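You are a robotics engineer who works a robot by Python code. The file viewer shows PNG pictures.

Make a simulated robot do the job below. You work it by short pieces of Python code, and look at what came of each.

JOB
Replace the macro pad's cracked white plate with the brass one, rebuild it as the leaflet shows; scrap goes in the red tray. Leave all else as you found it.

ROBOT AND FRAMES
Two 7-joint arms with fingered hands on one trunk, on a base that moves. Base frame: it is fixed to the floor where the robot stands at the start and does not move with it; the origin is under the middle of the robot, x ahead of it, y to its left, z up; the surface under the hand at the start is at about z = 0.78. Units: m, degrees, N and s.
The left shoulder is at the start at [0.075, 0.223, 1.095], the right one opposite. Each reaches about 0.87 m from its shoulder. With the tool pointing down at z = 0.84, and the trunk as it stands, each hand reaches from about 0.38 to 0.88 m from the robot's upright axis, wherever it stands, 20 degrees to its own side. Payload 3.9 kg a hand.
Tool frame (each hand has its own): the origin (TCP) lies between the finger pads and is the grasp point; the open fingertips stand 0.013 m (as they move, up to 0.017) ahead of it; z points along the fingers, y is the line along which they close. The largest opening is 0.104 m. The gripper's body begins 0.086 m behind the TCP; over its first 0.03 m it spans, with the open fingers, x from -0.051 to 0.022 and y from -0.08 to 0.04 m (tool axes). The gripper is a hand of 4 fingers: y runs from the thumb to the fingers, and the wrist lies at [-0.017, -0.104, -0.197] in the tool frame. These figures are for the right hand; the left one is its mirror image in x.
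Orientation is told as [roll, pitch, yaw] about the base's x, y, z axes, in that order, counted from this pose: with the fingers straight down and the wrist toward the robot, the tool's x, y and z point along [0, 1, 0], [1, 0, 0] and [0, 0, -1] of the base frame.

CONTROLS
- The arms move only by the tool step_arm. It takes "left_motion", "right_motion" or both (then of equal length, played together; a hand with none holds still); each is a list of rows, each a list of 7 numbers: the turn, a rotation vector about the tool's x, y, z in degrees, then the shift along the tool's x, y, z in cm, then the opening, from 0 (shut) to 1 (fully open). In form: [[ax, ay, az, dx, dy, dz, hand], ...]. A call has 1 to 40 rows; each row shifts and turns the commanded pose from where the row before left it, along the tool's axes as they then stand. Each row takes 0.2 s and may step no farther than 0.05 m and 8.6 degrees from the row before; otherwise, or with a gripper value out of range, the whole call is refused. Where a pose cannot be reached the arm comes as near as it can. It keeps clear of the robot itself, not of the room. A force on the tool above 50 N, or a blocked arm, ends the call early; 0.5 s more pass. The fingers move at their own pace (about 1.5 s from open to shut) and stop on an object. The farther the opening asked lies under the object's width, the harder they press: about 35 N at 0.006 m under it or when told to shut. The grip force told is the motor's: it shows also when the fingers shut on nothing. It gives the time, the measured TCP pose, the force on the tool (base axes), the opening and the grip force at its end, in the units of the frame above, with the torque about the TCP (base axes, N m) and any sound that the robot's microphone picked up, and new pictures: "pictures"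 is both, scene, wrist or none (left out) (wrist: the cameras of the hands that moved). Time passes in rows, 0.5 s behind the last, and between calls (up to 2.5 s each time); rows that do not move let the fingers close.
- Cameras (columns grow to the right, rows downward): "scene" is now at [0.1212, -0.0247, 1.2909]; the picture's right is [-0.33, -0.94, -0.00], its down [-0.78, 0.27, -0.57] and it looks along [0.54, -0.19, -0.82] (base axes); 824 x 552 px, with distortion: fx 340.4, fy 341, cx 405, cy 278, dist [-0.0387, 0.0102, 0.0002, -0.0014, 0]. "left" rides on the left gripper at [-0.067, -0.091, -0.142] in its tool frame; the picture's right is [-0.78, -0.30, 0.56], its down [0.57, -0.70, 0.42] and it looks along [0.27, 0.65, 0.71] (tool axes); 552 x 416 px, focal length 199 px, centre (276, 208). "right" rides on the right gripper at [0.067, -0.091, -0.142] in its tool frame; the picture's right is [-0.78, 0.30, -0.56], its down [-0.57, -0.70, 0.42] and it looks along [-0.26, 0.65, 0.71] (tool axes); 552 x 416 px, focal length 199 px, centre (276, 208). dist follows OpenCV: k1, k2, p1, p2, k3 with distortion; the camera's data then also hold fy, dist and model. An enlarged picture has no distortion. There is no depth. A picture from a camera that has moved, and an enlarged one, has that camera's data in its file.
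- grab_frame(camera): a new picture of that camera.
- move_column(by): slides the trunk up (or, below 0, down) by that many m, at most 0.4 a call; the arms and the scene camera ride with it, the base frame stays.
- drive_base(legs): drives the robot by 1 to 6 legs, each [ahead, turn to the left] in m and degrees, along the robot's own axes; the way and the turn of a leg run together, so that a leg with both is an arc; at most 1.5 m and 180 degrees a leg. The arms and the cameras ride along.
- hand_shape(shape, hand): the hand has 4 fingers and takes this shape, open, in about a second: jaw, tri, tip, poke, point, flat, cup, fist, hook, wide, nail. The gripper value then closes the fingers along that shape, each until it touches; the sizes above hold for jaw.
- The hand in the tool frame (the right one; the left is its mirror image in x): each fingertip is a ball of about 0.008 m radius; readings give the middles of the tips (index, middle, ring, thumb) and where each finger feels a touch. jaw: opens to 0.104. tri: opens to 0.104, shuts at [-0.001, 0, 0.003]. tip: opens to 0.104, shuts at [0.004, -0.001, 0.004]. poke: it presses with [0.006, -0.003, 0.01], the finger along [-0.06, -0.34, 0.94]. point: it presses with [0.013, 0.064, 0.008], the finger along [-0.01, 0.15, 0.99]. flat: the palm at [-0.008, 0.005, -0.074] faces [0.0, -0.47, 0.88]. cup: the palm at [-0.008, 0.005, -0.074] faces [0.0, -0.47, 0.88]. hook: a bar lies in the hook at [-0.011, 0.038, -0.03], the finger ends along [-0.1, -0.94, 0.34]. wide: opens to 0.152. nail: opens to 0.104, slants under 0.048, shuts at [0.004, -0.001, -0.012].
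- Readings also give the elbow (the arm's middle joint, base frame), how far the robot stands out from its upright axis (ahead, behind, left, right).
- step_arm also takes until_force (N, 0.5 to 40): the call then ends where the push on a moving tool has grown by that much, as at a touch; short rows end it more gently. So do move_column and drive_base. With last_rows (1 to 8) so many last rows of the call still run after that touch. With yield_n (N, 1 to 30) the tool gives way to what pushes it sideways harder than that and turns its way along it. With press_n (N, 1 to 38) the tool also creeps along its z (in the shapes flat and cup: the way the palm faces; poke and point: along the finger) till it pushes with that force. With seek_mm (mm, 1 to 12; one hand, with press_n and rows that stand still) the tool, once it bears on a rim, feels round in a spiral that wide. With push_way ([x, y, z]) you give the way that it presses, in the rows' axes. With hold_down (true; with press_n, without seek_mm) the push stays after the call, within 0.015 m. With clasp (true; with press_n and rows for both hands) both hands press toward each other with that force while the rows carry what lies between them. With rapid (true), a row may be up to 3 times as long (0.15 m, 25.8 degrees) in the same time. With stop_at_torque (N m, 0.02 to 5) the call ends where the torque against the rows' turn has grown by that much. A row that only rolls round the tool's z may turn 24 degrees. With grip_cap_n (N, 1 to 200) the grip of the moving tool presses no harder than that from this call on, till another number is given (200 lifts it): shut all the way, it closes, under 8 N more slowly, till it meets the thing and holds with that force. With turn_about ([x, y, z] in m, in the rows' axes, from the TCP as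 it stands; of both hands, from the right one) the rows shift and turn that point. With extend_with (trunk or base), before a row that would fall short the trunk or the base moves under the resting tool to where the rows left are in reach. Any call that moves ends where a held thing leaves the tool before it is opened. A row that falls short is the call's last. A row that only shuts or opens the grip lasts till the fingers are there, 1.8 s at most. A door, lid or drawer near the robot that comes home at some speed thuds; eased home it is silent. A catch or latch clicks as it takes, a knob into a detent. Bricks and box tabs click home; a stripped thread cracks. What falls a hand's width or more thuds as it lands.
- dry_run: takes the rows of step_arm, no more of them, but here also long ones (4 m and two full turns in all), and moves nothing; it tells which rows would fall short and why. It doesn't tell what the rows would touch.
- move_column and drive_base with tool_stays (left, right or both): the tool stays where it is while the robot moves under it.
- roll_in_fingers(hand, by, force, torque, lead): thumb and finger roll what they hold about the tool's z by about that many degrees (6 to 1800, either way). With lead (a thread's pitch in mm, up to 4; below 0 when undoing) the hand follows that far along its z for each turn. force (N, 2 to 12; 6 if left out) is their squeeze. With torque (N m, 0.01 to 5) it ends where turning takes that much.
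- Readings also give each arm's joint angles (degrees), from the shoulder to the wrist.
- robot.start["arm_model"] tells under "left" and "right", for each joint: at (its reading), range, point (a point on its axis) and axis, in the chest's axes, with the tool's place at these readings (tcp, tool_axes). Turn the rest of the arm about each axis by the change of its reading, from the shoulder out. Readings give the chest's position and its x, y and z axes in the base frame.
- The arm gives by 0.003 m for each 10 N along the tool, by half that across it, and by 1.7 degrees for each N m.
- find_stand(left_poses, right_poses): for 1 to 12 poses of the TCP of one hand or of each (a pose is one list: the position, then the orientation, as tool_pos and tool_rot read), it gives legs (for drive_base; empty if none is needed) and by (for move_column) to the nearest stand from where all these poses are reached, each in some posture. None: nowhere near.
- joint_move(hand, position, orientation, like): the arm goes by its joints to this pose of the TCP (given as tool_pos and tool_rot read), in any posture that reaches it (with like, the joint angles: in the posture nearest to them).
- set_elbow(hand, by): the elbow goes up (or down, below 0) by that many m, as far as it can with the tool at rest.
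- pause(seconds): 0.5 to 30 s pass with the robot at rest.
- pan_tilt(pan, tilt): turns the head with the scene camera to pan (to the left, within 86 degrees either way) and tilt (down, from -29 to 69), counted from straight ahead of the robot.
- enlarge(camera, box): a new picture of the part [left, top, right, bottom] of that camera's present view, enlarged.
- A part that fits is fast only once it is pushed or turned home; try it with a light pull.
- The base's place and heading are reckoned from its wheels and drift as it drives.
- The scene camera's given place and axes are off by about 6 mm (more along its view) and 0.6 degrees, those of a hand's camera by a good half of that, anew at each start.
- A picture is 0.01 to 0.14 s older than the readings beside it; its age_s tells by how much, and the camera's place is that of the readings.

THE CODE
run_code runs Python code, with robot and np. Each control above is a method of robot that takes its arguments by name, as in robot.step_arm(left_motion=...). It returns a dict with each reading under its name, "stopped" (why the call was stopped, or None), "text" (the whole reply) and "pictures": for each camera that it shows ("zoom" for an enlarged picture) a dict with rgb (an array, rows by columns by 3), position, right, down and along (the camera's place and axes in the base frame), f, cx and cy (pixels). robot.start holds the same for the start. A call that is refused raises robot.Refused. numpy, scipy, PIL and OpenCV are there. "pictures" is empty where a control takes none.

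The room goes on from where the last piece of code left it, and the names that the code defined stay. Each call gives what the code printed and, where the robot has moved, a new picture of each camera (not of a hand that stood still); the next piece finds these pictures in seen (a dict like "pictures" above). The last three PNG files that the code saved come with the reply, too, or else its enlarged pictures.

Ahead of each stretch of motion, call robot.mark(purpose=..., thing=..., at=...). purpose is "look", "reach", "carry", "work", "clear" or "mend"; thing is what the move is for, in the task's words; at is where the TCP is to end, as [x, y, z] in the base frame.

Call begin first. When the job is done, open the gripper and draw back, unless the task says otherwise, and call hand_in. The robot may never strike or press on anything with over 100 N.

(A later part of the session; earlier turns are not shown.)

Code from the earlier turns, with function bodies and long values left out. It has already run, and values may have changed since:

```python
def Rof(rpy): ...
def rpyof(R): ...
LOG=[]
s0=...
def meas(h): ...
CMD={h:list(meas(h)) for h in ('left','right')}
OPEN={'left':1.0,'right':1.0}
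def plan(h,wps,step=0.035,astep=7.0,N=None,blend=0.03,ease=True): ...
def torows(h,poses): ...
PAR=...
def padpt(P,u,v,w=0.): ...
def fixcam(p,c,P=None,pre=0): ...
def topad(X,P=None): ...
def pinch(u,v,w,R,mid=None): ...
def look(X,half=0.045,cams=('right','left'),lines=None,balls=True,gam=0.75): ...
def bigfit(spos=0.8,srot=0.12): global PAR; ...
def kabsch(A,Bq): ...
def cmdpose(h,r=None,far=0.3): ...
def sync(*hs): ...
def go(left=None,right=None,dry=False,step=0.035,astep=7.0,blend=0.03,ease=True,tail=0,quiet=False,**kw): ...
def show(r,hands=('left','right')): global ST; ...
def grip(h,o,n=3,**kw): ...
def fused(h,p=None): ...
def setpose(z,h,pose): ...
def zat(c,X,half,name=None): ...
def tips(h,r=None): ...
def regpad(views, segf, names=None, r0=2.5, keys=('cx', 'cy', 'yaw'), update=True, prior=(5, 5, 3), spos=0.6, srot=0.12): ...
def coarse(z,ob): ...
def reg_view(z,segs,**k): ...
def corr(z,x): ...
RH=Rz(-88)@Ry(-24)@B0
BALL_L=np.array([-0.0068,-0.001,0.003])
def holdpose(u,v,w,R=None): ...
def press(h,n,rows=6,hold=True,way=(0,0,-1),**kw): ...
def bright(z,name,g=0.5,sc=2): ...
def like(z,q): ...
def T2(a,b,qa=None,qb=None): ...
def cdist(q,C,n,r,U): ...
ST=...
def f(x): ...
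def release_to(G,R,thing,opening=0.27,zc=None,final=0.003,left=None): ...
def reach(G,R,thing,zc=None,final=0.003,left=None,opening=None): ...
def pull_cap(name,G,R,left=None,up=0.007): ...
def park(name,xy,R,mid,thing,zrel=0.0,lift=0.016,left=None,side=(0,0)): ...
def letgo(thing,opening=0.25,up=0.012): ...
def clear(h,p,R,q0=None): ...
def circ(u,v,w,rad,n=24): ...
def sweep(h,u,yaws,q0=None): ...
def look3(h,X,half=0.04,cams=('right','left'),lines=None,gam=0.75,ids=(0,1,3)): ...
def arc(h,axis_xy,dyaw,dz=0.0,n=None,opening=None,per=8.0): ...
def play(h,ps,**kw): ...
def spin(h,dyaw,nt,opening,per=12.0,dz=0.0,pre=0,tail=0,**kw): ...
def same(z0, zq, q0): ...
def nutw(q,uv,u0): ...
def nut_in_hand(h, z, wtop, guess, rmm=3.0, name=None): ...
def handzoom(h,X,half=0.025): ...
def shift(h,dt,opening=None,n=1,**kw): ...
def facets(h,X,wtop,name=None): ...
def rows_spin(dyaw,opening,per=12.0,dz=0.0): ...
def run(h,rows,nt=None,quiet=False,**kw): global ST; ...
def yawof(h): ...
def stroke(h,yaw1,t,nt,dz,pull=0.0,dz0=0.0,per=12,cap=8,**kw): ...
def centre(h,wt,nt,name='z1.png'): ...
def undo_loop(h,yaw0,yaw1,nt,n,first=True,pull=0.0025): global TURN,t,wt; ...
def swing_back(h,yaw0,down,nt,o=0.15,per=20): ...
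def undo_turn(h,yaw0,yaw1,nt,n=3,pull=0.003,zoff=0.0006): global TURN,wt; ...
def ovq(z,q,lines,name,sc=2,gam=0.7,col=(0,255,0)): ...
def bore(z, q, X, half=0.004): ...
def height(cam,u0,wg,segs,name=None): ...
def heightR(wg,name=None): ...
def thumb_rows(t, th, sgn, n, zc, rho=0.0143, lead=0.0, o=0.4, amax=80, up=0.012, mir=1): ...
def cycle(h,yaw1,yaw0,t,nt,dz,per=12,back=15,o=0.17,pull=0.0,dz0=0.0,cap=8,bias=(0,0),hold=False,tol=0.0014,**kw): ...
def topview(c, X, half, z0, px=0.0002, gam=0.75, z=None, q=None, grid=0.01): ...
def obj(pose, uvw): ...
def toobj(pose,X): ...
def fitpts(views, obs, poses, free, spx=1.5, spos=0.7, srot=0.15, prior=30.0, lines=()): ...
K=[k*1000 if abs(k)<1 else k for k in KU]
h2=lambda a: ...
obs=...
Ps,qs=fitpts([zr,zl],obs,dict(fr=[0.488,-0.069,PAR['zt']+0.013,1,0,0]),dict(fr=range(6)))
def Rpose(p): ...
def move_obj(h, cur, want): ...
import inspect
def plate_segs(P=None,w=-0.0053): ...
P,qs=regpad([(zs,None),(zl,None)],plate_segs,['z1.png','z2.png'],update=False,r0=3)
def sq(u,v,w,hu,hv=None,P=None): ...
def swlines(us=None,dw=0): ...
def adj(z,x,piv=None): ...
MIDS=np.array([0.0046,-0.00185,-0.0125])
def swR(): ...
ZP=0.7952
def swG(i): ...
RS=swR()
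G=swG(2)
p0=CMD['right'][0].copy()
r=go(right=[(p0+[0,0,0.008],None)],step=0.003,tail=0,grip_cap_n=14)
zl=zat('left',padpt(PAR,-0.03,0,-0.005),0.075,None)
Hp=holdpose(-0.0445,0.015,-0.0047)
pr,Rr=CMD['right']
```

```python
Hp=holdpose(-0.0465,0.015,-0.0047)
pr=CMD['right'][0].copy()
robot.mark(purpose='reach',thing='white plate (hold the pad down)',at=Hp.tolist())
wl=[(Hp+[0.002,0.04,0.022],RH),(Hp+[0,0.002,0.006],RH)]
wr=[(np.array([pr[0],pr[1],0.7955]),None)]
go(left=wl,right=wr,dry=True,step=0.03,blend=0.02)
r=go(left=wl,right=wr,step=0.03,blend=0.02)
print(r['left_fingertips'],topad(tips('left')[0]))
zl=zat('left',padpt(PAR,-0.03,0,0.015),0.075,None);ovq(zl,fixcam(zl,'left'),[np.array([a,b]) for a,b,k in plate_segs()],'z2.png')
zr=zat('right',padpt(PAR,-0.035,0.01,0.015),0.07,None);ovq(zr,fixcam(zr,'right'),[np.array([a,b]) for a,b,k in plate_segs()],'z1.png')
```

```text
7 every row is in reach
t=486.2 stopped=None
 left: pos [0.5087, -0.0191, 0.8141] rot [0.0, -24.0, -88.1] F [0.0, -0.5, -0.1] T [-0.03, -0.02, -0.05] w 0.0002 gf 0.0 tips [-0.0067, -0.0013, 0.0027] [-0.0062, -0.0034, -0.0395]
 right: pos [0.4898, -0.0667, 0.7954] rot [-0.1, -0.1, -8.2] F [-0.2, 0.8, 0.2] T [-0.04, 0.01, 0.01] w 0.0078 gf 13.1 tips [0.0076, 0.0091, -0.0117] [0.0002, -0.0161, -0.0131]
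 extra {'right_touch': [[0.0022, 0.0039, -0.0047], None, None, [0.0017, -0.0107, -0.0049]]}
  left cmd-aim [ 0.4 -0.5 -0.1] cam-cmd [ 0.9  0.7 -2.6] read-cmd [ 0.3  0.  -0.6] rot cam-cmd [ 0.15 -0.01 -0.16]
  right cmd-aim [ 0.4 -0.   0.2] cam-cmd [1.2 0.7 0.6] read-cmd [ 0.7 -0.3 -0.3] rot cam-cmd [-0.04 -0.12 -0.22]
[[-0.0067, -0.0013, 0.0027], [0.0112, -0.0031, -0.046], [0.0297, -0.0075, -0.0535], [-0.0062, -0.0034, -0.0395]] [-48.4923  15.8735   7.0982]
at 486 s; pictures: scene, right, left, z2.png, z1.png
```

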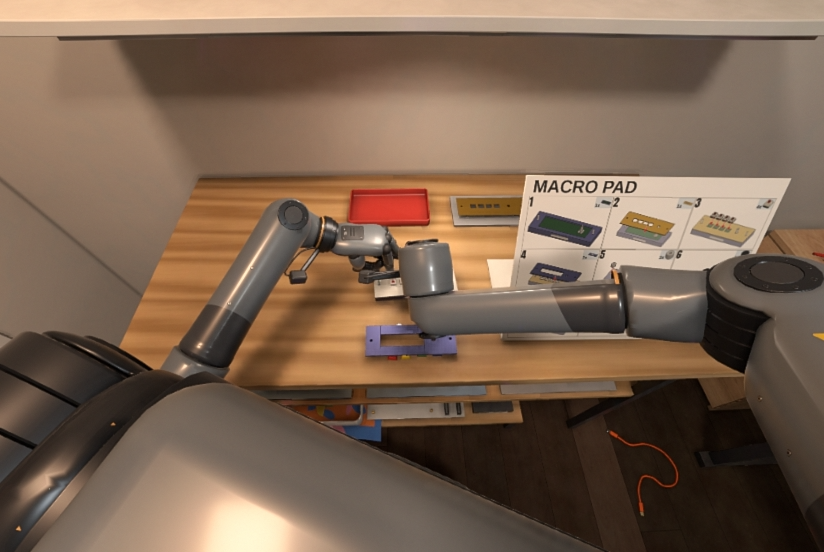

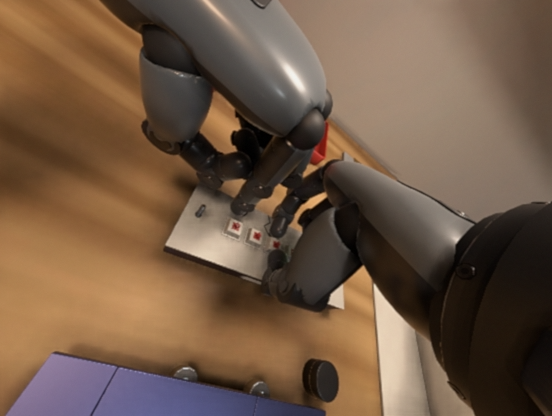

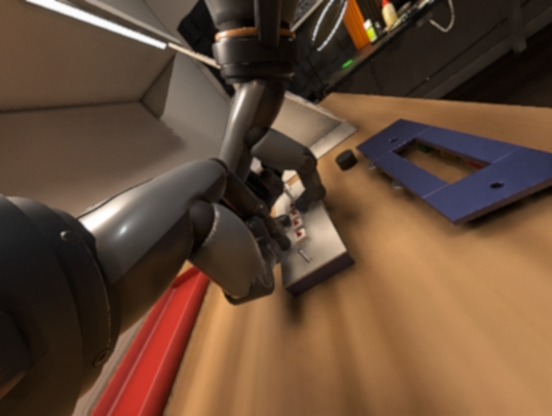

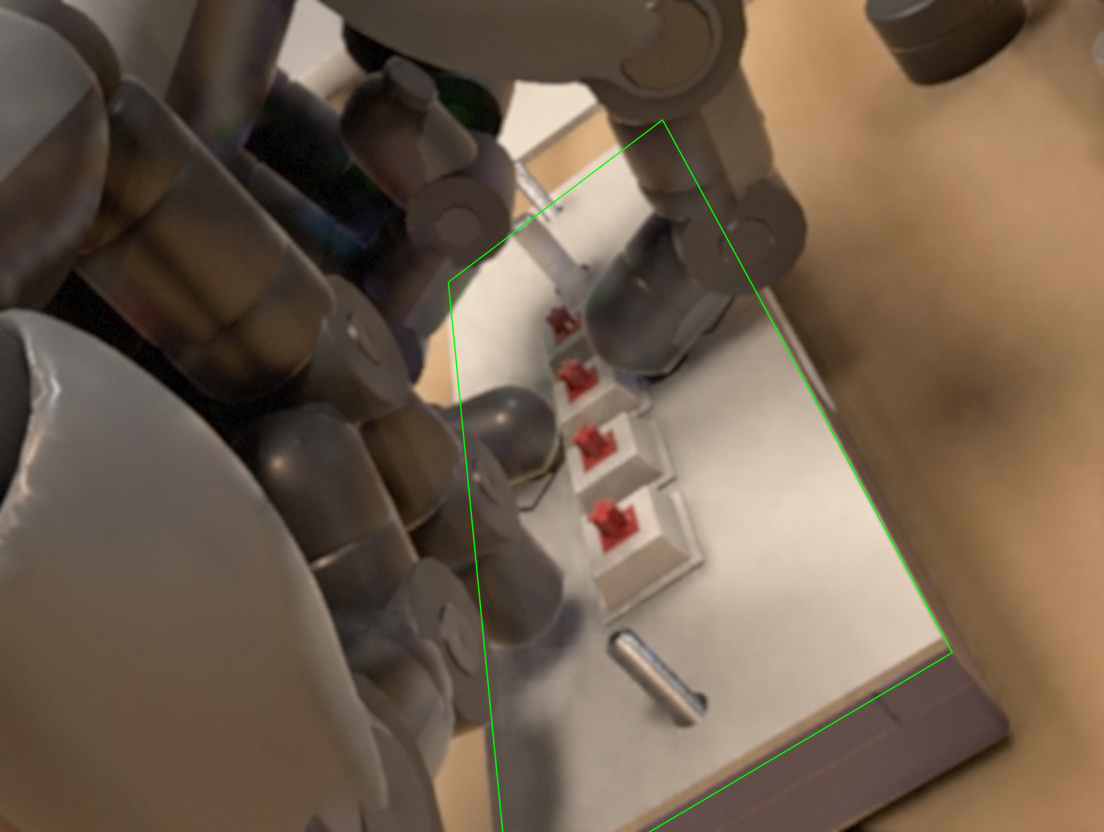

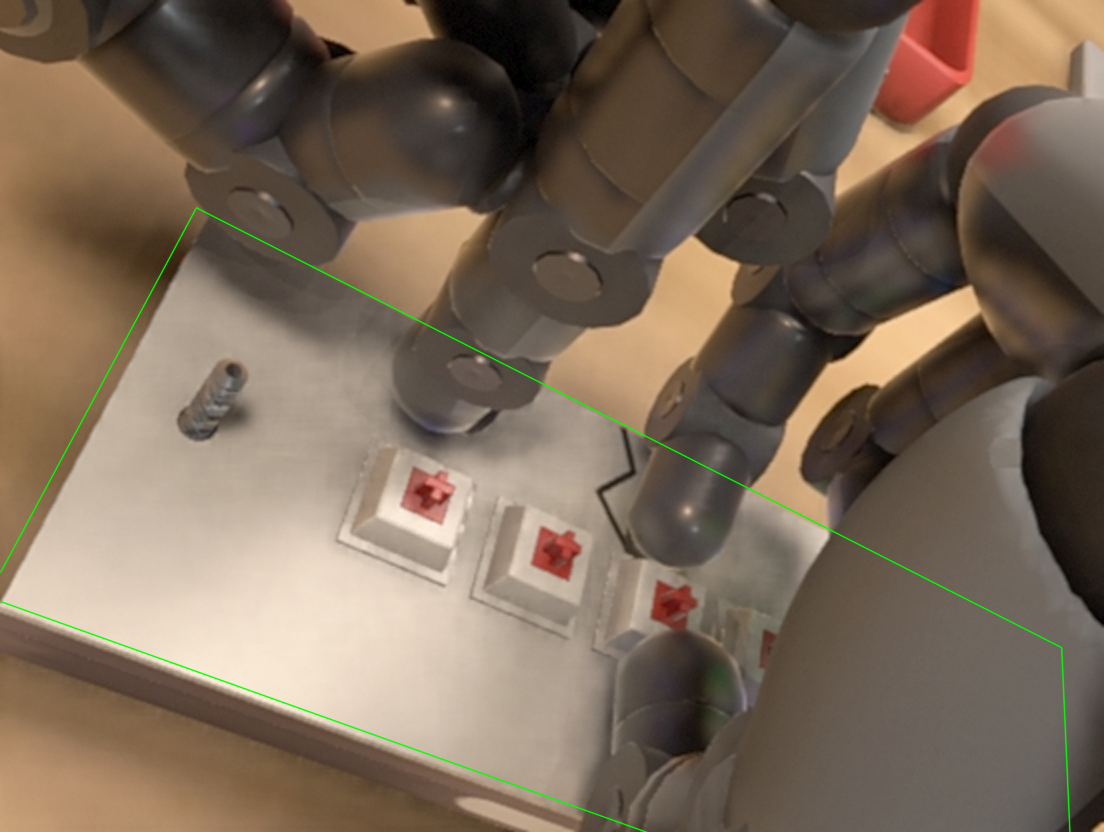

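```python
Hp=holdpose(-0.0460,0.0148,-0.0047);Hd=Hp.copy();Hd[2]=0.8045
robot.mark(purpose='work',thing='white plate (hold the pad down)',at=Hd.tolist())
r=go(left=[(Hp+[0,0,0.001],RH),(Hd,RH)],step=0.004,blend=0.001,tail=1)
print(r['left_fingertips'],topad(tips('left')[0]),r['right_wrist_force'])
zr=zat('right',padpt(PAR,-0.035,0.01,0.0),0.055,None);ovq(zr,fixcam(zr,'right'),[np.array([a,b]) for a,b,k in plate_segs()],'z1.png')
```

```text
t=487.6 stopped=None
 left: pos [0.5077, -0.0198, 0.8097] rot [-0.1, -24.3, -88.2] F [-1.3, 2.3, 10.9] T [-0.04, 0.15, -0.04] w 0.0002 gf 0.0 tips [-0.0076, -0.0001, 0.0039] [-0.0062, -0.0034, -0.0395]
 extra {'left_touch': [[-0.0113, 0.0026, 0.0108], None, None, None], 'right_touch': [[0.0029, 0.005, -0.0052], None, None, [0.0023, -0.0108, -0.0044]]}
  left cmd-aim [0.1 0.2 0.4] cam-cmd [0.1 0.4 4.2] read-cmd [-0.3  1.1  4.8] rot cam-cmd [-0.33 -0.03 -0.16]
[[-0.0076, -0.0001, 0.0039], [0.0112, -0.0031, -0.046], [0.0297, -0.0075, -0.0535], [-0.0062, -0.0034, -0.0395]] [-45.9091  14.0272   2.0332] [1.7, -0.4, -1.4]
at 488 s; pictures: scene, left, z1.png
```

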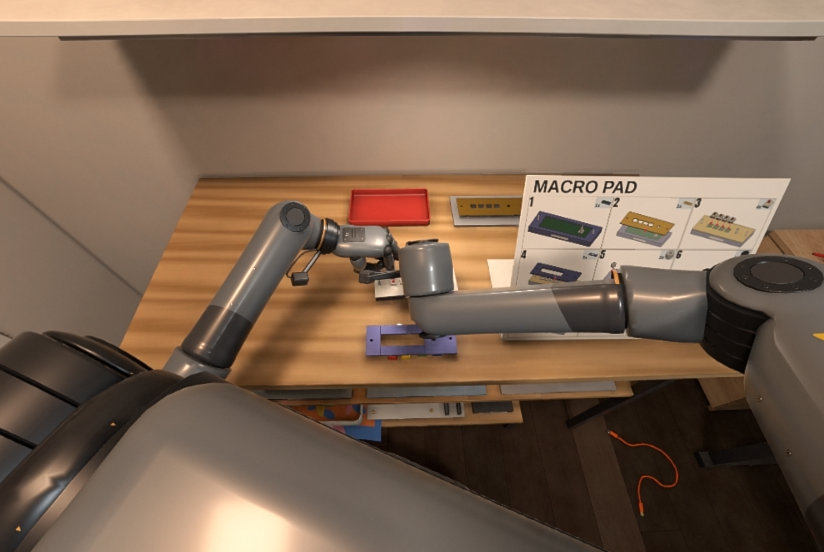

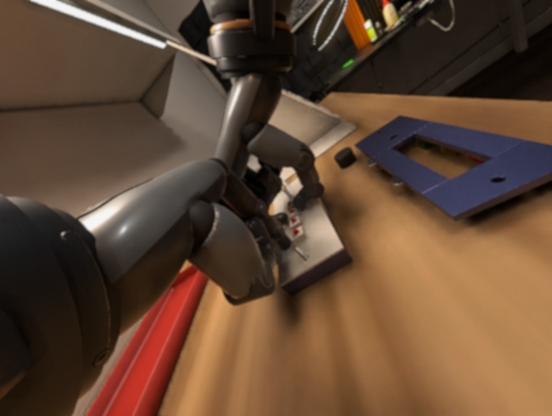

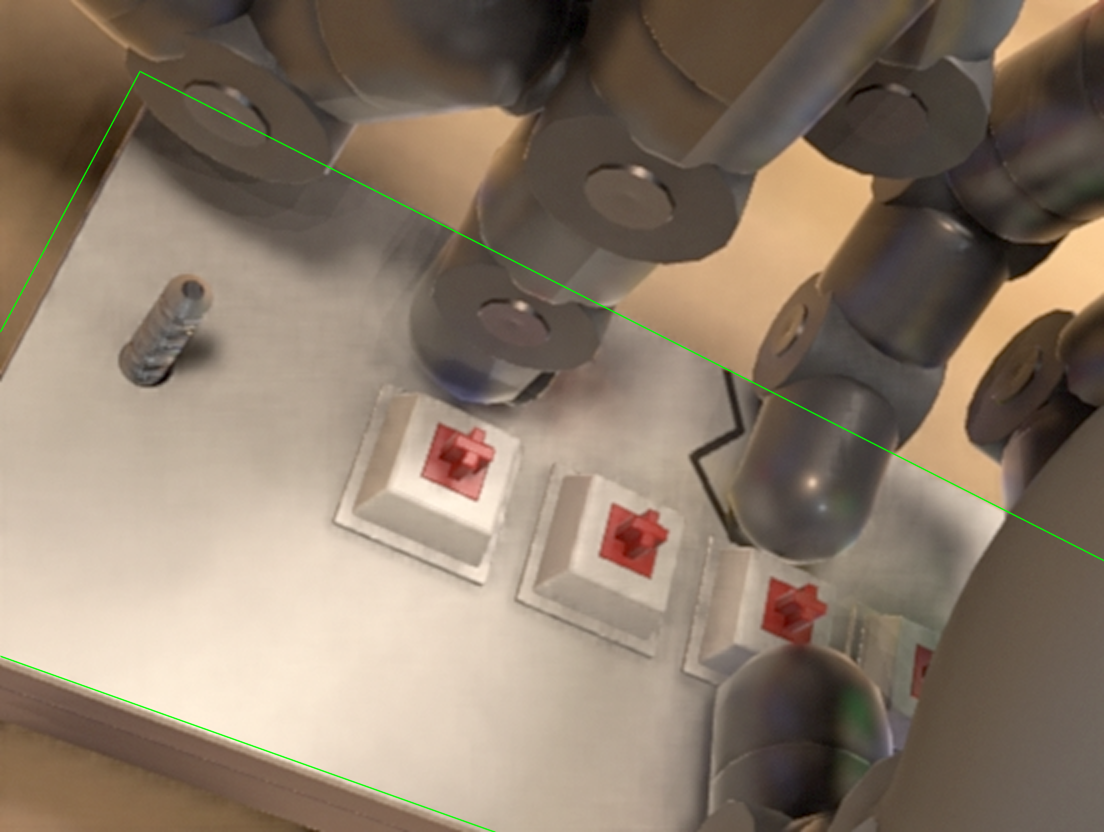

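```python
p0=CMD['right'][0].copy()
robot.mark(purpose='work',thing='switch 3',at=(p0+[0,0,0.008]).tolist())
r=go(right=[(p0+[0,0,0.008],None)],step=0.003,tail=0,grip_cap_n=15)
print(r['right_fingertips'],r['left_wrist_force'],r['left_tool_pos']);print(topad(tips('right')[0]),topad(tips('right')[3]),CMD['right'][0])
zz=look(padpt(PAR,K[2]/1000,0,0.003),0.04,lines=[],balls=False)
zl=zat('left',padpt(PAR,-0.03,0,-0.005),0.075,None);ovq(zl,fixcam(zl,'left'),[np.array([a,b]) for a,b,k in plate_segs()],'z3.png')
```

```text
t=489.0 stopped=None
 right: pos [0.4889, -0.066, 0.8038] rot [-0.1, -0.1, -8.2] F [0.7, 0.9, 0.2] T [0.01, 0.02, -0.02] w 0.0036 gf 14.4 tips [0.0082, 0.0057, -0.0118] [0.0004, -0.0148, -0.0133]
 extra {'left_touch': [[-0.01, 0.0023, 0.0108], None, None, None], 'right_touch': [[0.0068, 0.0027, -0.0056], None, None, [0.0043, -0.0085, -0.0057]], 'heard': 'pop'}
  right cmd-aim [ 0.1 -0.3 -0.1] cam-cmd [-1.1  0.3  1.2] read-cmd [-0.3  0.7  0.1] rot cam-cmd [-0.02 -0.14 -0.16]
[[0.0082, 0.0057, -0.0118], [-0.0108, -0.0022, -0.0581], [-0.0299, -0.0042, -0.0648], [0.0004, -0.0148, -0.0133]] [0.8, 2.4, 9.5] [0.5078, -0.0202, 0.8093]
[-8.808   8.1647 11.8283] [ -4.7396 -13.3896  13.3114] [ 0.4892 -0.0667  0.8037]
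at 489 s; pictures: scene, right, z1.png, z2.png, z3.png
```

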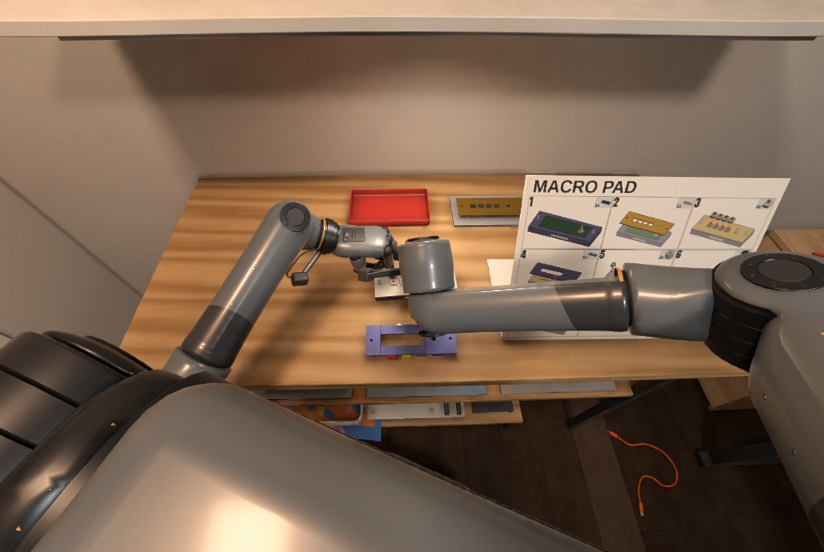

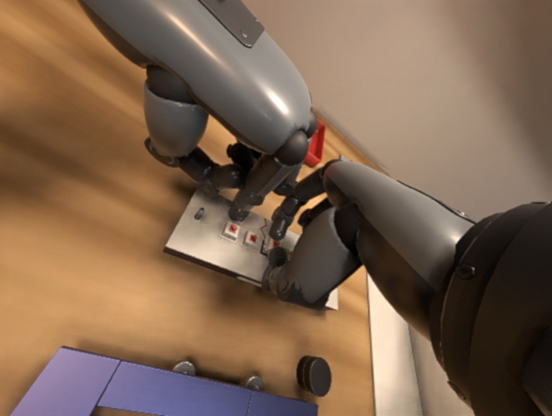

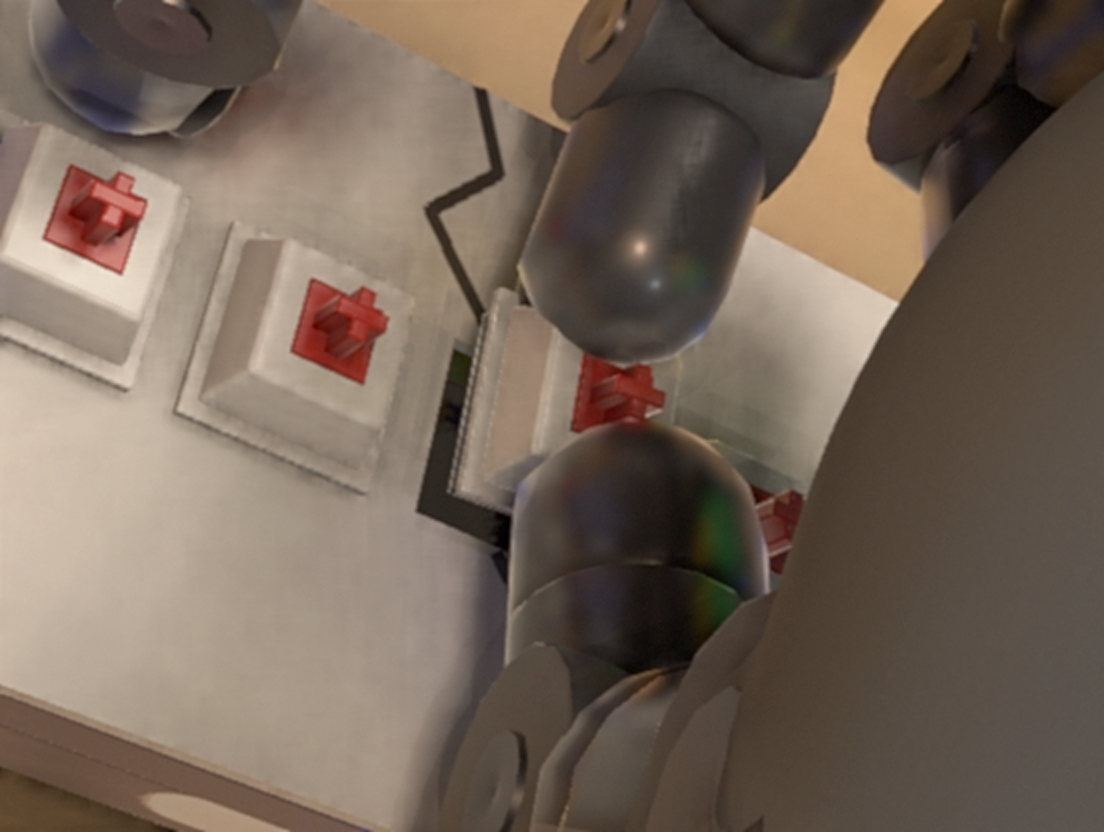

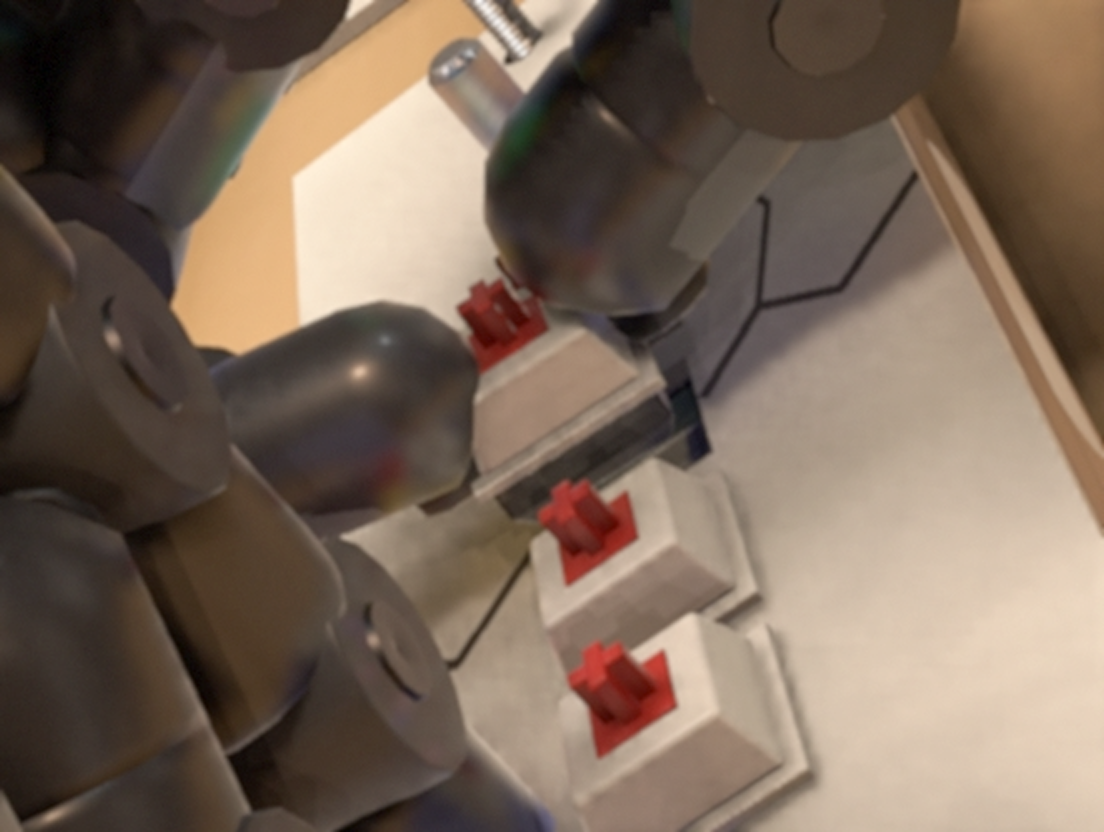

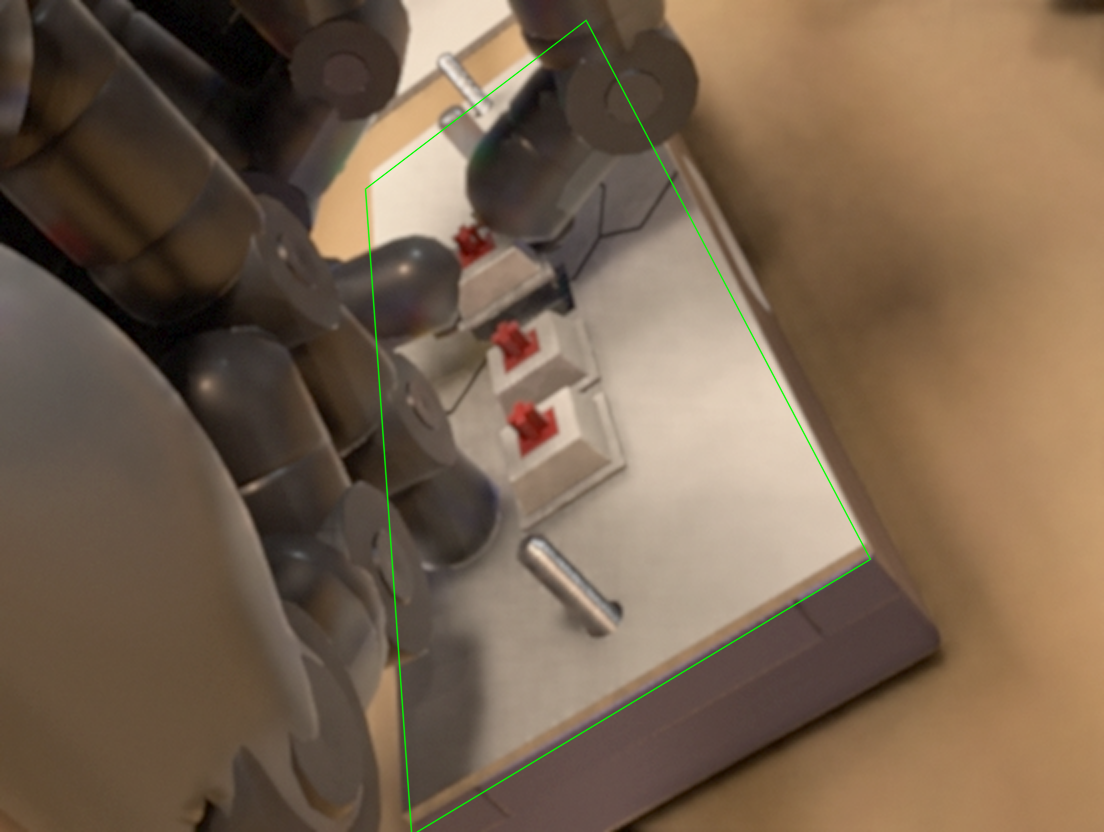

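```python
p0=CMD['right'][0].copy()
for y in (-0.065,-0.09,-0.115,-0.14): print(y,clear('right',np.array([0.582,y-0.005,0.783]),Rof([0,0,0])),clear('right',np.array([0.582,y-0.005,0.82]),Rof([0,0,-8]))['fore'])
robot.mark(purpose='carry',thing='switch 3',at=[0.582,-0.12,0.783])
r=go(right=[(p0+[0,0,0.008],None),(p0+[0.002,-0.002,0.016],None)],step=0.007,blend=0.004,grip_cap_n=7)
print(r['right_fingertips'],r['left_wrist_force'])
Xs=CMD['right'][0]+CMD['right'][1]@np.array([0.0055,-0.003,-0.003])
zz=look(Xs,0.03,lines=[],balls=False)
```

```text
-0.065 {'e': np.float64(0.0), 'hand': np.float64(0.132), 'fore': np.float64(0.103), 'wrist': np.float64(0.146), 'elbow': array([ 0.24 , -0.31 ,  1.109]), 'q': array([  78.,    9., -100.,   73.,   40.,  -48.,   82.])} 0.121
-0.09 {'e': np.float64(0.0), 'hand': np.float64(0.112), 'fore': np.float64(0.087), 'wrist': np.float64(0.121), 'elbow': array([ 0.235, -0.328,  1.113]), 'q': array([  78.,   12., -101.,   75.,   40.,  -46.,   82.])} 0.105
-0.115 {'e': np.float64(0.0), 'hand': np.float64(0.095), 'fore': np.float64(0.069), 'wrist': np.float64(0.096), 'elbow': array([ 0.23 , -0.344,  1.117]), 'q': array([  78.,   16., -101.,   77.,   40.,  -45.,   81.])} 0.088
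-0.14 {'e': np.float64(0.0), 'hand': np.float64(0.082), 'fore': np.float64(0.052), 'wrist': np.float64(0.072), 'elbow': array([ 0.224, -0.359,  1.121]), 'q': array([  78.,   19., -102.,   78.,   40.,  -43.,   80.])} 0.072
t=490.2 stopped=None
 right: pos [0.4911, -0.0671, 0.8193] rot [-0.1, -0.1, -8.2] F [0.0, -0.2, -0.4] T [0.02, 0.02, 0.03] w 0.0037 gf 7.6 tips [0.0082, 0.0057, -0.0118] [0.0005, -0.0141, -0.0129]
 extra {'left_touch': [[-0.01, 0.0019, 0.0115], None, None, None], 'right_touch': [[0.0078, 0.0018, -0.0058], None, None, [0.0043, -0.0092, -0.0064]]}
  right cmd-aim [-0.2  0.2  0. ] cam-cmd [-1.7  1.4  1.3] read-cmd [ 0.1  1.4 -0.4] rot cam-cmd [-0.11 -0.21 -0.17]
[[0.0082, 0.0057, -0.0118], [-0.0108, -0.0022, -0.0581], [-0.0299, -0.0042, -0.0648], [0.0005, -0.0141, -0.0129]] [0.8, 0.9, 9.0]
at 490 s; pictures: scene, right, z1.png, z2.png
```

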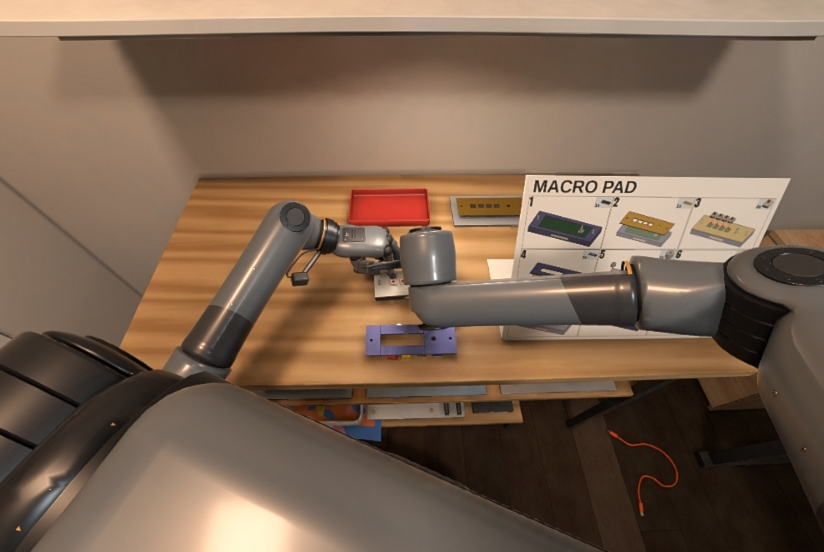

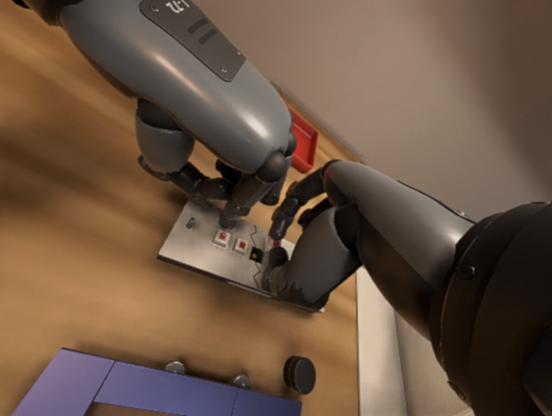

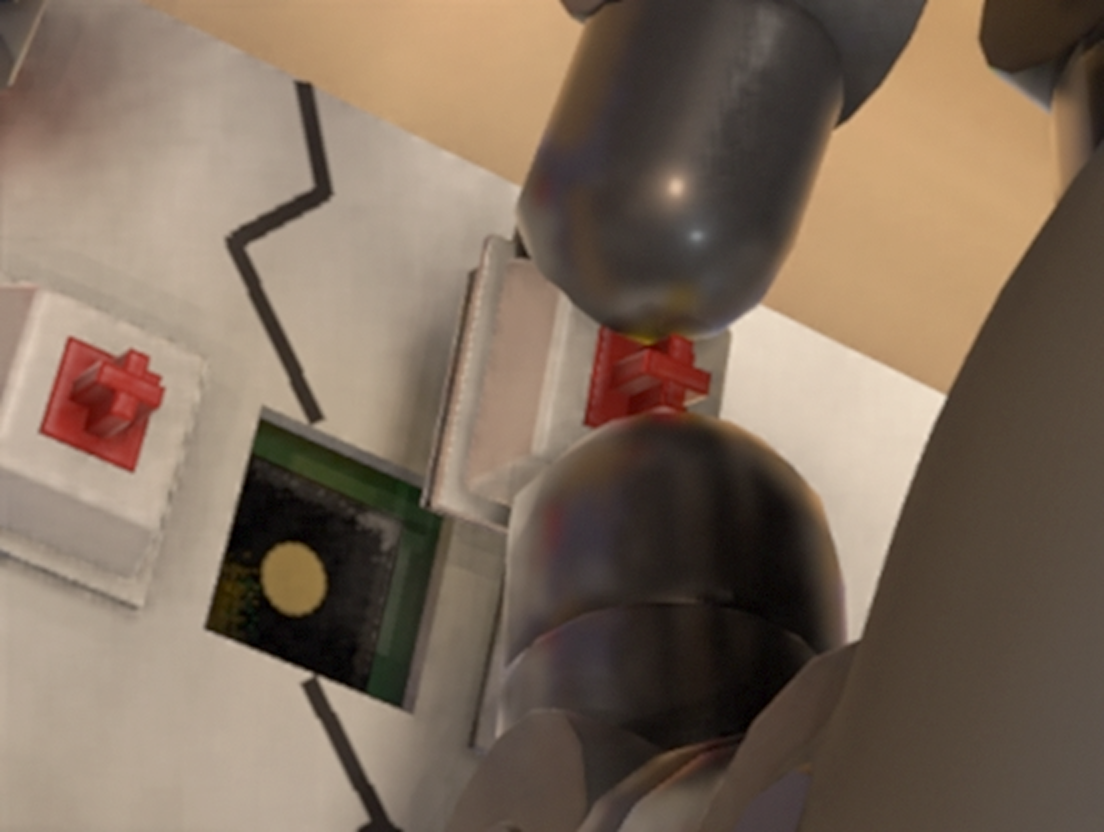

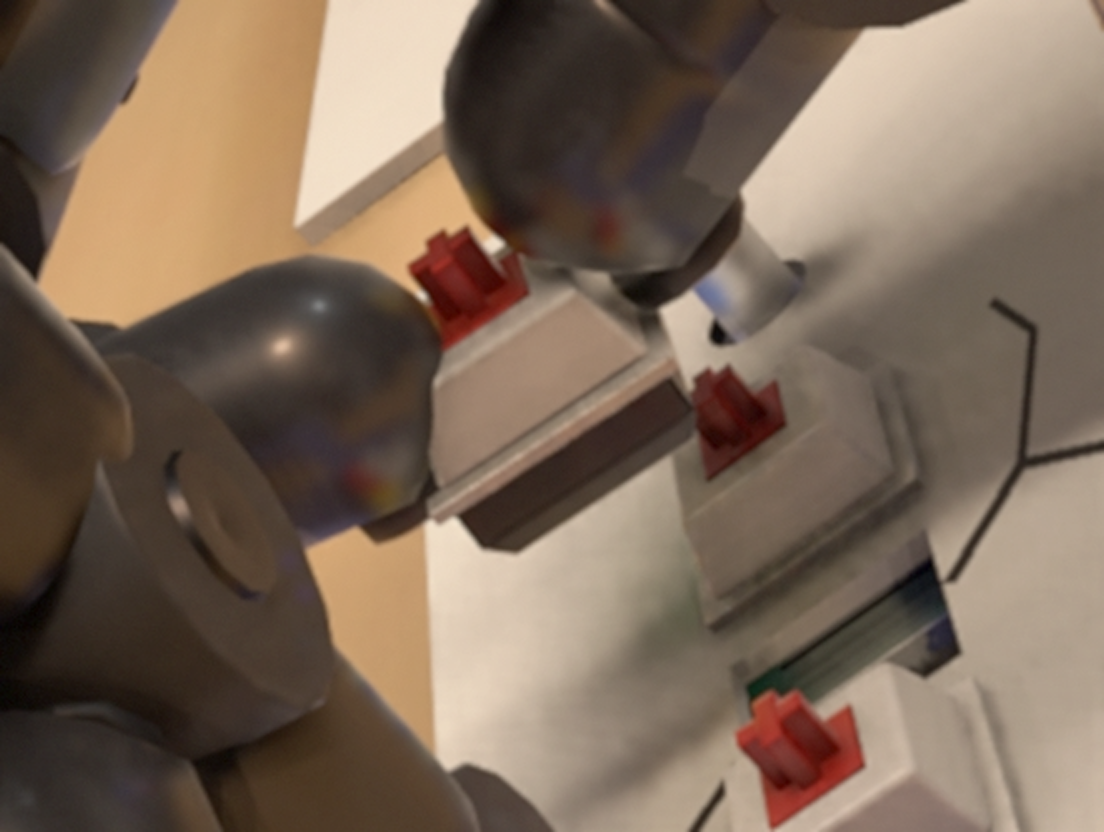

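```python
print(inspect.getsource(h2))
# switch coordinates: origin at the middle of the flange's underside
zr,zl=zz
obs=[(1,'s',(-7.8,7.8,1.0),h2(427,508)),(1,'s',(-7.8,-7.8,1.0),h2(675,352)),(1,'s',(-7.8,7.8,0),h2(438,521)),(1,'s',(-7.8,-7.8,0),h2(682,369)),
 (1,'s',(-5.2,-5.2,6.6),h2(575,290)),(1,'s',(-3,-3,7.0),h2(528,285)),(1,'s',(-3,3,7.0),h2(441,342)),
 (0,'s',(-7.8,7.8,1.0),h2(490,238)),(0,'s',(-7.8,-7.8,1.0),h2(436,500)),(0,'s',(-5.2,-5.2,6.6),h2(532,455)),(0,'s',(-3,3,7.0),h2(602,329)),(0,'s',(-3,-3,7.0),h2(587,424))]
pr,Rr=fused('right')
s0=pr+Rr@np.array([0.0055,-0.003,-0.0025])
Ps,qs=fitpts([zr,zl],obs,{'s':[*s0,-5,0,0]},{'s':range(6)})
print('in tool',(Rr.T@(Ps['s'][:3]-pr)*1000).round(1))
def swmodel(pose,lo=-5.0):
    L=[]
    for hh,w in ((7.8,0),(7.8,1),(6.6,1),(5.2,6.6),(3,7.0),(6.9,-3),(5.9,lo)):
        L.append(obj(pose,np.array([[-hh,-hh,w],[hh,-hh,w],[hh,hh,w],[-hh,hh,w],[-hh,-hh,w]])/1000))
    return L
ovq(zr,qs[0],swmodel(Ps['s']),'z1.png');ovq(zl,qs[1],swmodel(Ps['s']),'z2.png')
```

```text
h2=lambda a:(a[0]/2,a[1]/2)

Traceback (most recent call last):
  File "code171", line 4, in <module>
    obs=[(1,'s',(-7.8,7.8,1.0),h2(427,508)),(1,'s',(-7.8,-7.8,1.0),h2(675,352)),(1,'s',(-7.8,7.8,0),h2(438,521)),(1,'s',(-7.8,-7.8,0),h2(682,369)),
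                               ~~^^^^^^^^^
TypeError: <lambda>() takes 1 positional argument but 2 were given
at 490 s; pictures: none, as the robot has not moved
```

```python
H2=lambda a,b:(a/2,b/2)
zr,zl=zz
obs=[(1,'s',(-7.8,7.8,1.0),H2(427,508)),(1,'s',(-7.8,-7.8,1.0),H2(675,352)),(1,'s',(-7.8,7.8,0),H2(438,521)),(1,'s',(-7.8,-7.8,0),H2(682,369)),
 (1,'s',(-5.2,-5.2,6.6),H2(575,290)),(1,'s',(-3,-3,7.0),H2(528,285)),(1,'s',(-3,3,7.0),H2(441,342)),
 (0,'s',(-7.8,7.8,1.0),H2(490,238)),(0,'s',(-7.8,-7.8,1.0),H2(436,500)),(0,'s',(-5.2,-5.2,6.6),H2(532,455)),(0,'s',(-3,3,7.0),H2(602,329)),(0,'s',(-3,-3,7.0),H2(587,424))]
pr,Rr=fused('right')
s0=pr+Rr@np.array([0.0055,-0.003,-0.0025])
Ps,qs=fitpts([zr,zl],obs,{'s':[*s0,-5,0,0]},{'s':range(6)})
print('in tool',(Rr.T@(Ps['s'][:3]-pr)*1000).round(1))
def swmodel(pose,lo=-5.0):
    L=[]
    for hh,w in ((7.8,0),(7.8,1),(6.6,1),(5.2,6.6),(3,7.0),(6.9,-3),(5.9,lo)):
        L.append(obj(pose,np.array([[-hh,-hh,w],[hh,-hh,w],[hh,hh,w],[-hh,hh,w],[-hh,-hh,w]])/1000))
    return L
ovq(zr,qs[0],swmodel(Ps['s']),'z1.png');ovq(zl,qs[1],swmodel(Ps['s']),'z2.png')
```

```text
s [489.   -64.97 822.75   3.16  -0.14  -5.51] sd [0.72, 0.94, 0.89, 1.25, 2.52, 0.93]
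 rms px 1.82 bad [] lines []
 cams [[-0.28, -0.48, 0.57, 0.01, -0.02, -0.0], [0.28, 0.48, -0.57, -0.01, 0.02, 0.0]]
in tool [ 2.4 -2.1 -3. ]
at 490 s; pictures: z1.png, z2.png
```

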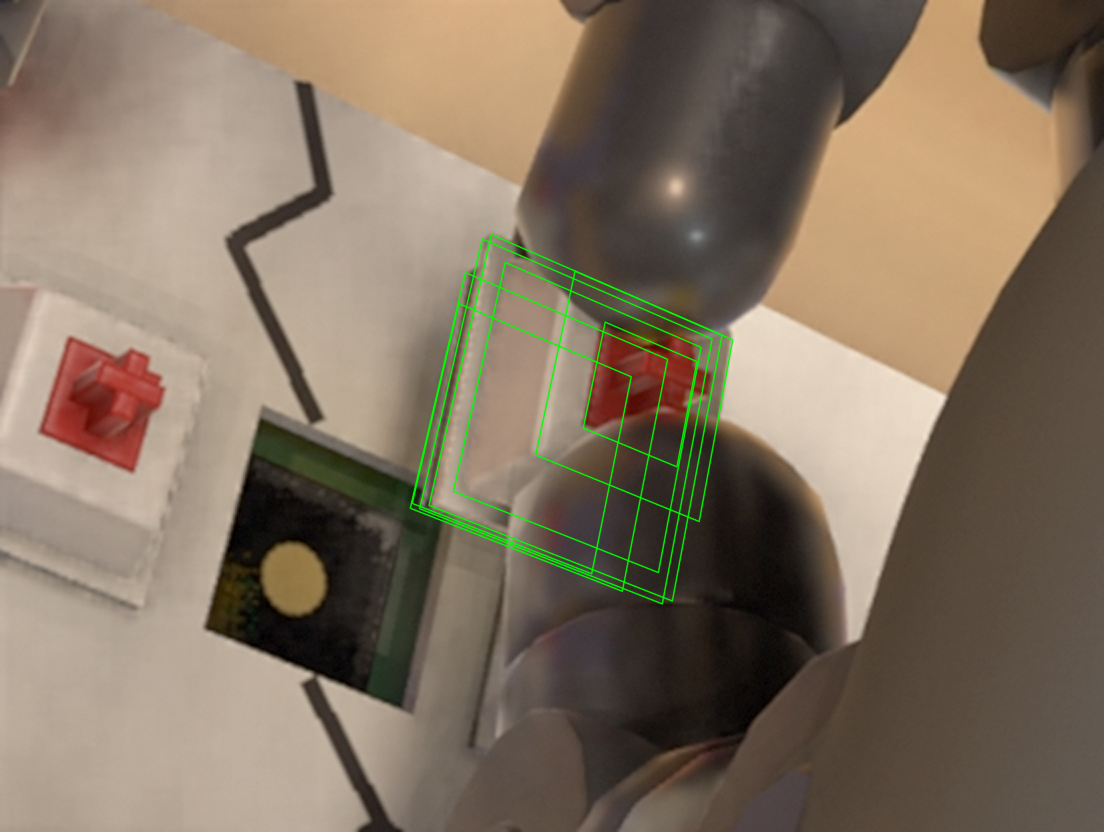

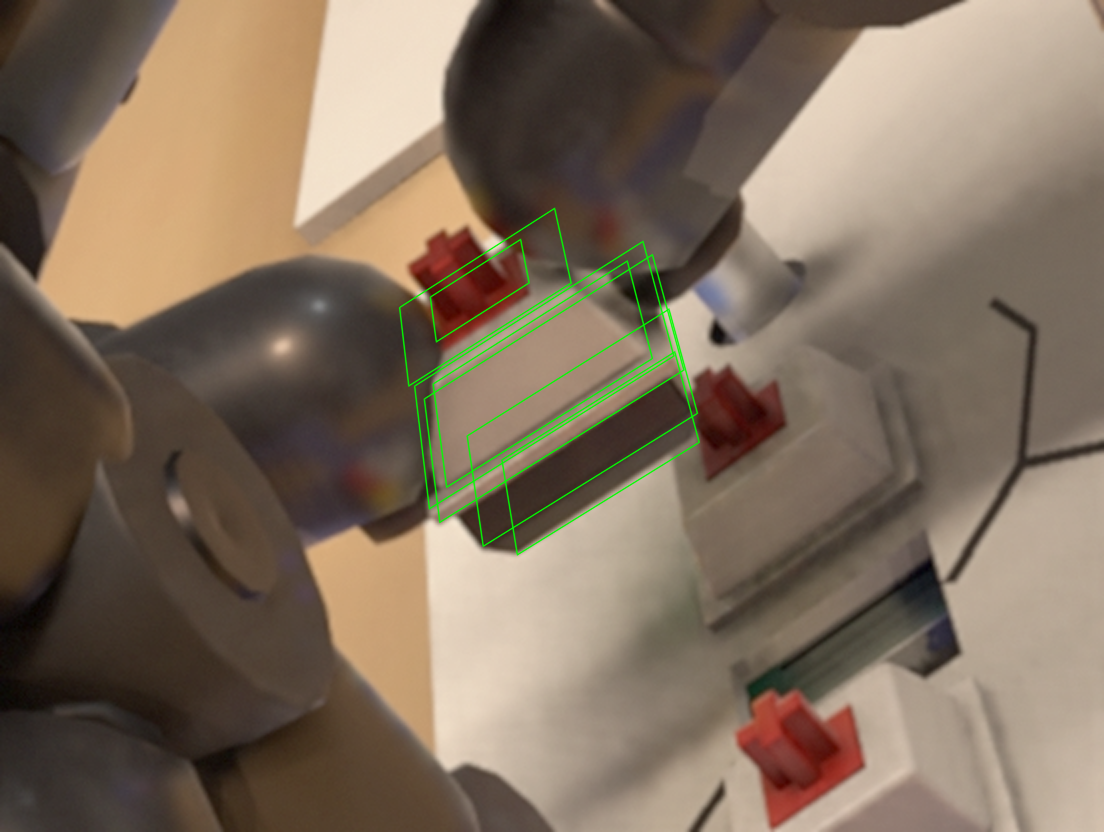

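```python
def go2(left=None,right=None,dl=0,dr=0,ls=0.03,rs=0.03,lb=0.015,rb=0.015,astep=7.0,dry=False,tail=0,**kw):
    # each hand at its own pace, after its own delay (rows)
    PS={}
    for h,w,d,s,b in (('left',left,dl,ls,lb),('right',right,dr,rs,rb)):
        if w is None: continue
        n=plan(h,w,s,astep,None,b,True);PS[h]=[(CMD[h][0].copy(),CMD[h][1].copy(),OPEN[h])]*d+plan(h,w,s,astep,n,b,True)
    N=max(len(v) for v in PS.values())+tail
    for h in PS: PS[h]+=[PS[h][-1]]*(N-len(PS[h]))
    args={h+'_motion':torows(h,PS[h]) for h in PS}
    if dry:
        r=robot.dry_run(**args);print(N,r['text'].split('\n')[0]);return PS,r
    r=robot.step_arm(**args,**kw);show(r,tuple(PS))
    for h in PS:
        OPEN[h]=PS[h][-1][2];sync(h);m=meas(h);LOG.append((h,r['clock'],CMD[h][0].copy(),m[0],np.array(r[h+'_tool_pos'])))
        print(' ',h,'cmd-aim',((CMD[h][0]-PS[h][-1][0])*1000).round(1),'cam-cmd',((m[0]-CMD[h][0])*1000).round(1),'read-cmd',((np.array(r[h+'_tool_pos'])-CMD[h][0])*1000).round(1))
    return r
SPOT={0:(0.580,-0.020),1:(0.580,-0.045),2:(0.580,-0.070),3:(0.580,-0.095)}
def sw_park_paths(i,st=(0.0028,-0.0022,-0.003),yaw=-9,ly=None):
    R=Rof([0,0,yaw]);Gp=np.array([*SPOT[i],0])-R@np.array(st);Gp[2]=0.780+0.0055+st[2]
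    p0=CMD['right'][0].copy();zc=max(p0[2],0.818)
    wr=([(np.array([p0[0],p0[1],zc-0.003]),None)] if p0[2]<zc-0.006 else [])+[(np.array([0.545,0.5*(p0[1]+Gp[1]),zc]),R),(Gp+[0,0,0.018],R),(Gp+[0,0,0.003],R)]
    pl=CMD['left'][0].copy();ly=ly or SPOT[i][1]+0.125
    wl=[(np.array([pl[0],pl[1],0.819]),RH),(np.array([0.512,ly,0.828]),RH)]
    return Gp,R,wl,wr
Gp,R,wl,wr=sw_park_paths(2)
PS,d=go2(left=wl,right=wr,dr=2,ls=0.03,rs=0.024,lb=0.008,dry=True)
for a,b in zip(PS['left'],PS['right']): print(topad(a[0]).round(0),topad(b[0]+b[1]@np.array([0.067,-0.091,-0.142])).round(0))
```

```text
9 every row is in reach
[-48.  22.  13.] [-81. -75. 158.]
[-73.  24.  18.] [-81. -75. 158.]
[-98.  26.  21.] [-81. -65. 158.]
[-115.   28.   23.] [-80. -44. 158.]
[-122.   28.   24.] [-79. -24. 157.]
[-122.   28.   24.] [-77.  -5. 150.]
[-122.   28.   24.] [-75.  12. 141.]
[-122.   28.   24.] [-75.  17. 130.]
[-122.   28.   24.] [-75.  17. 124.]
at 490 s; pictures: scene
```

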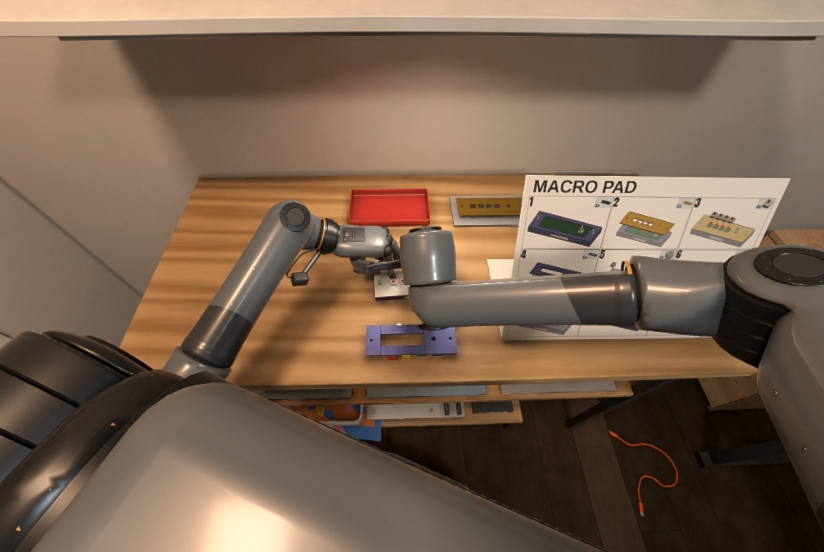

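```python
robot.mark(purpose='carry',thing='switch 3',at=Gp.tolist())
r=go2(left=wl,right=wr,dr=2,ls=0.03,rs=0.024,lb=0.008)
if not r['stopped']:
    r=go(right=[(Gp+[0,0,0.0002],R)],step=0.003,tail=1)
print(r['right_fingertips'])
Xs=np.array([*SPOT[2],0.787])
zz=look(Xs,0.04,lines=swmodel([*SPOT[2],0.785,2,0,0])[:4],balls=False)
```

```text
t=492.4 stopped=None
 left: pos [0.5137, 0.0555, 0.8268] rot [0.0, -24.0, -88.2] F [-0.2, 0.9, -0.8] T [0.01, 0.01, 0.05] w 0.0002 gf 0.1 tips [-0.0066, -0.0013, 0.0032] [-0.0059, -0.0041, -0.0405]
 right: pos [0.5816, -0.0726, 0.7845] rot [0.0, 0.0, -8.7] F [0.2, 0.3, -0.5] T [-0.03, 0.01, -0.01] w 0.0037 gf 7.1 tips [0.0082, 0.0057, -0.0118] [0.0005, -0.0141, -0.0129]
 extra {'right_touch': [[0.0073, 0.0024, -0.0049], None, None, [0.0043, -0.0088, -0.0063]]}
  left cmd-aim [-0.3 -0.1 -0.4] cam-cmd [ 2.7  2.  -1.4] read-cmd [ 2.   0.6 -0.8]
  right cmd-aim [ 0.  0. -0.] cam-cmd [-1.3  0.5 -0.4] read-cmd [-0.1  0.5 -1. ]
t=493.3 stopped=None
 right: pos [0.5815, -0.0739, 0.7832] rot [0.0, 0.0, -9.2] F [0.0, -0.1, 0.3] T [0.0, 0.0, 0.0] w 0.0037 gf 7.1 tips [0.0082, 0.0057, -0.0118] [0.0005, -0.0141, -0.0129]
 extra {'right_touch': [[0.0084, 0.0018, -0.0061], None, None, [0.0039, -0.0088, -0.0064]]}
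  right cmd-aim [ 0.2  0.1 -0. ] cam-cmd [-0.2  0.1  0.2] read-cmd [-0.4 -0.9  0.5] rot cam-cmd [ 0.05  0.03 -0.2 ]
[[0.0082, 0.0057, -0.0118], [-0.0108, -0.0022, -0.0581], [-0.0299, -0.0042, -0.0648], [0.0005, -0.0141, -0.0129]]
at 493 s; pictures: scene, right, left, z1.png, z2.png
```

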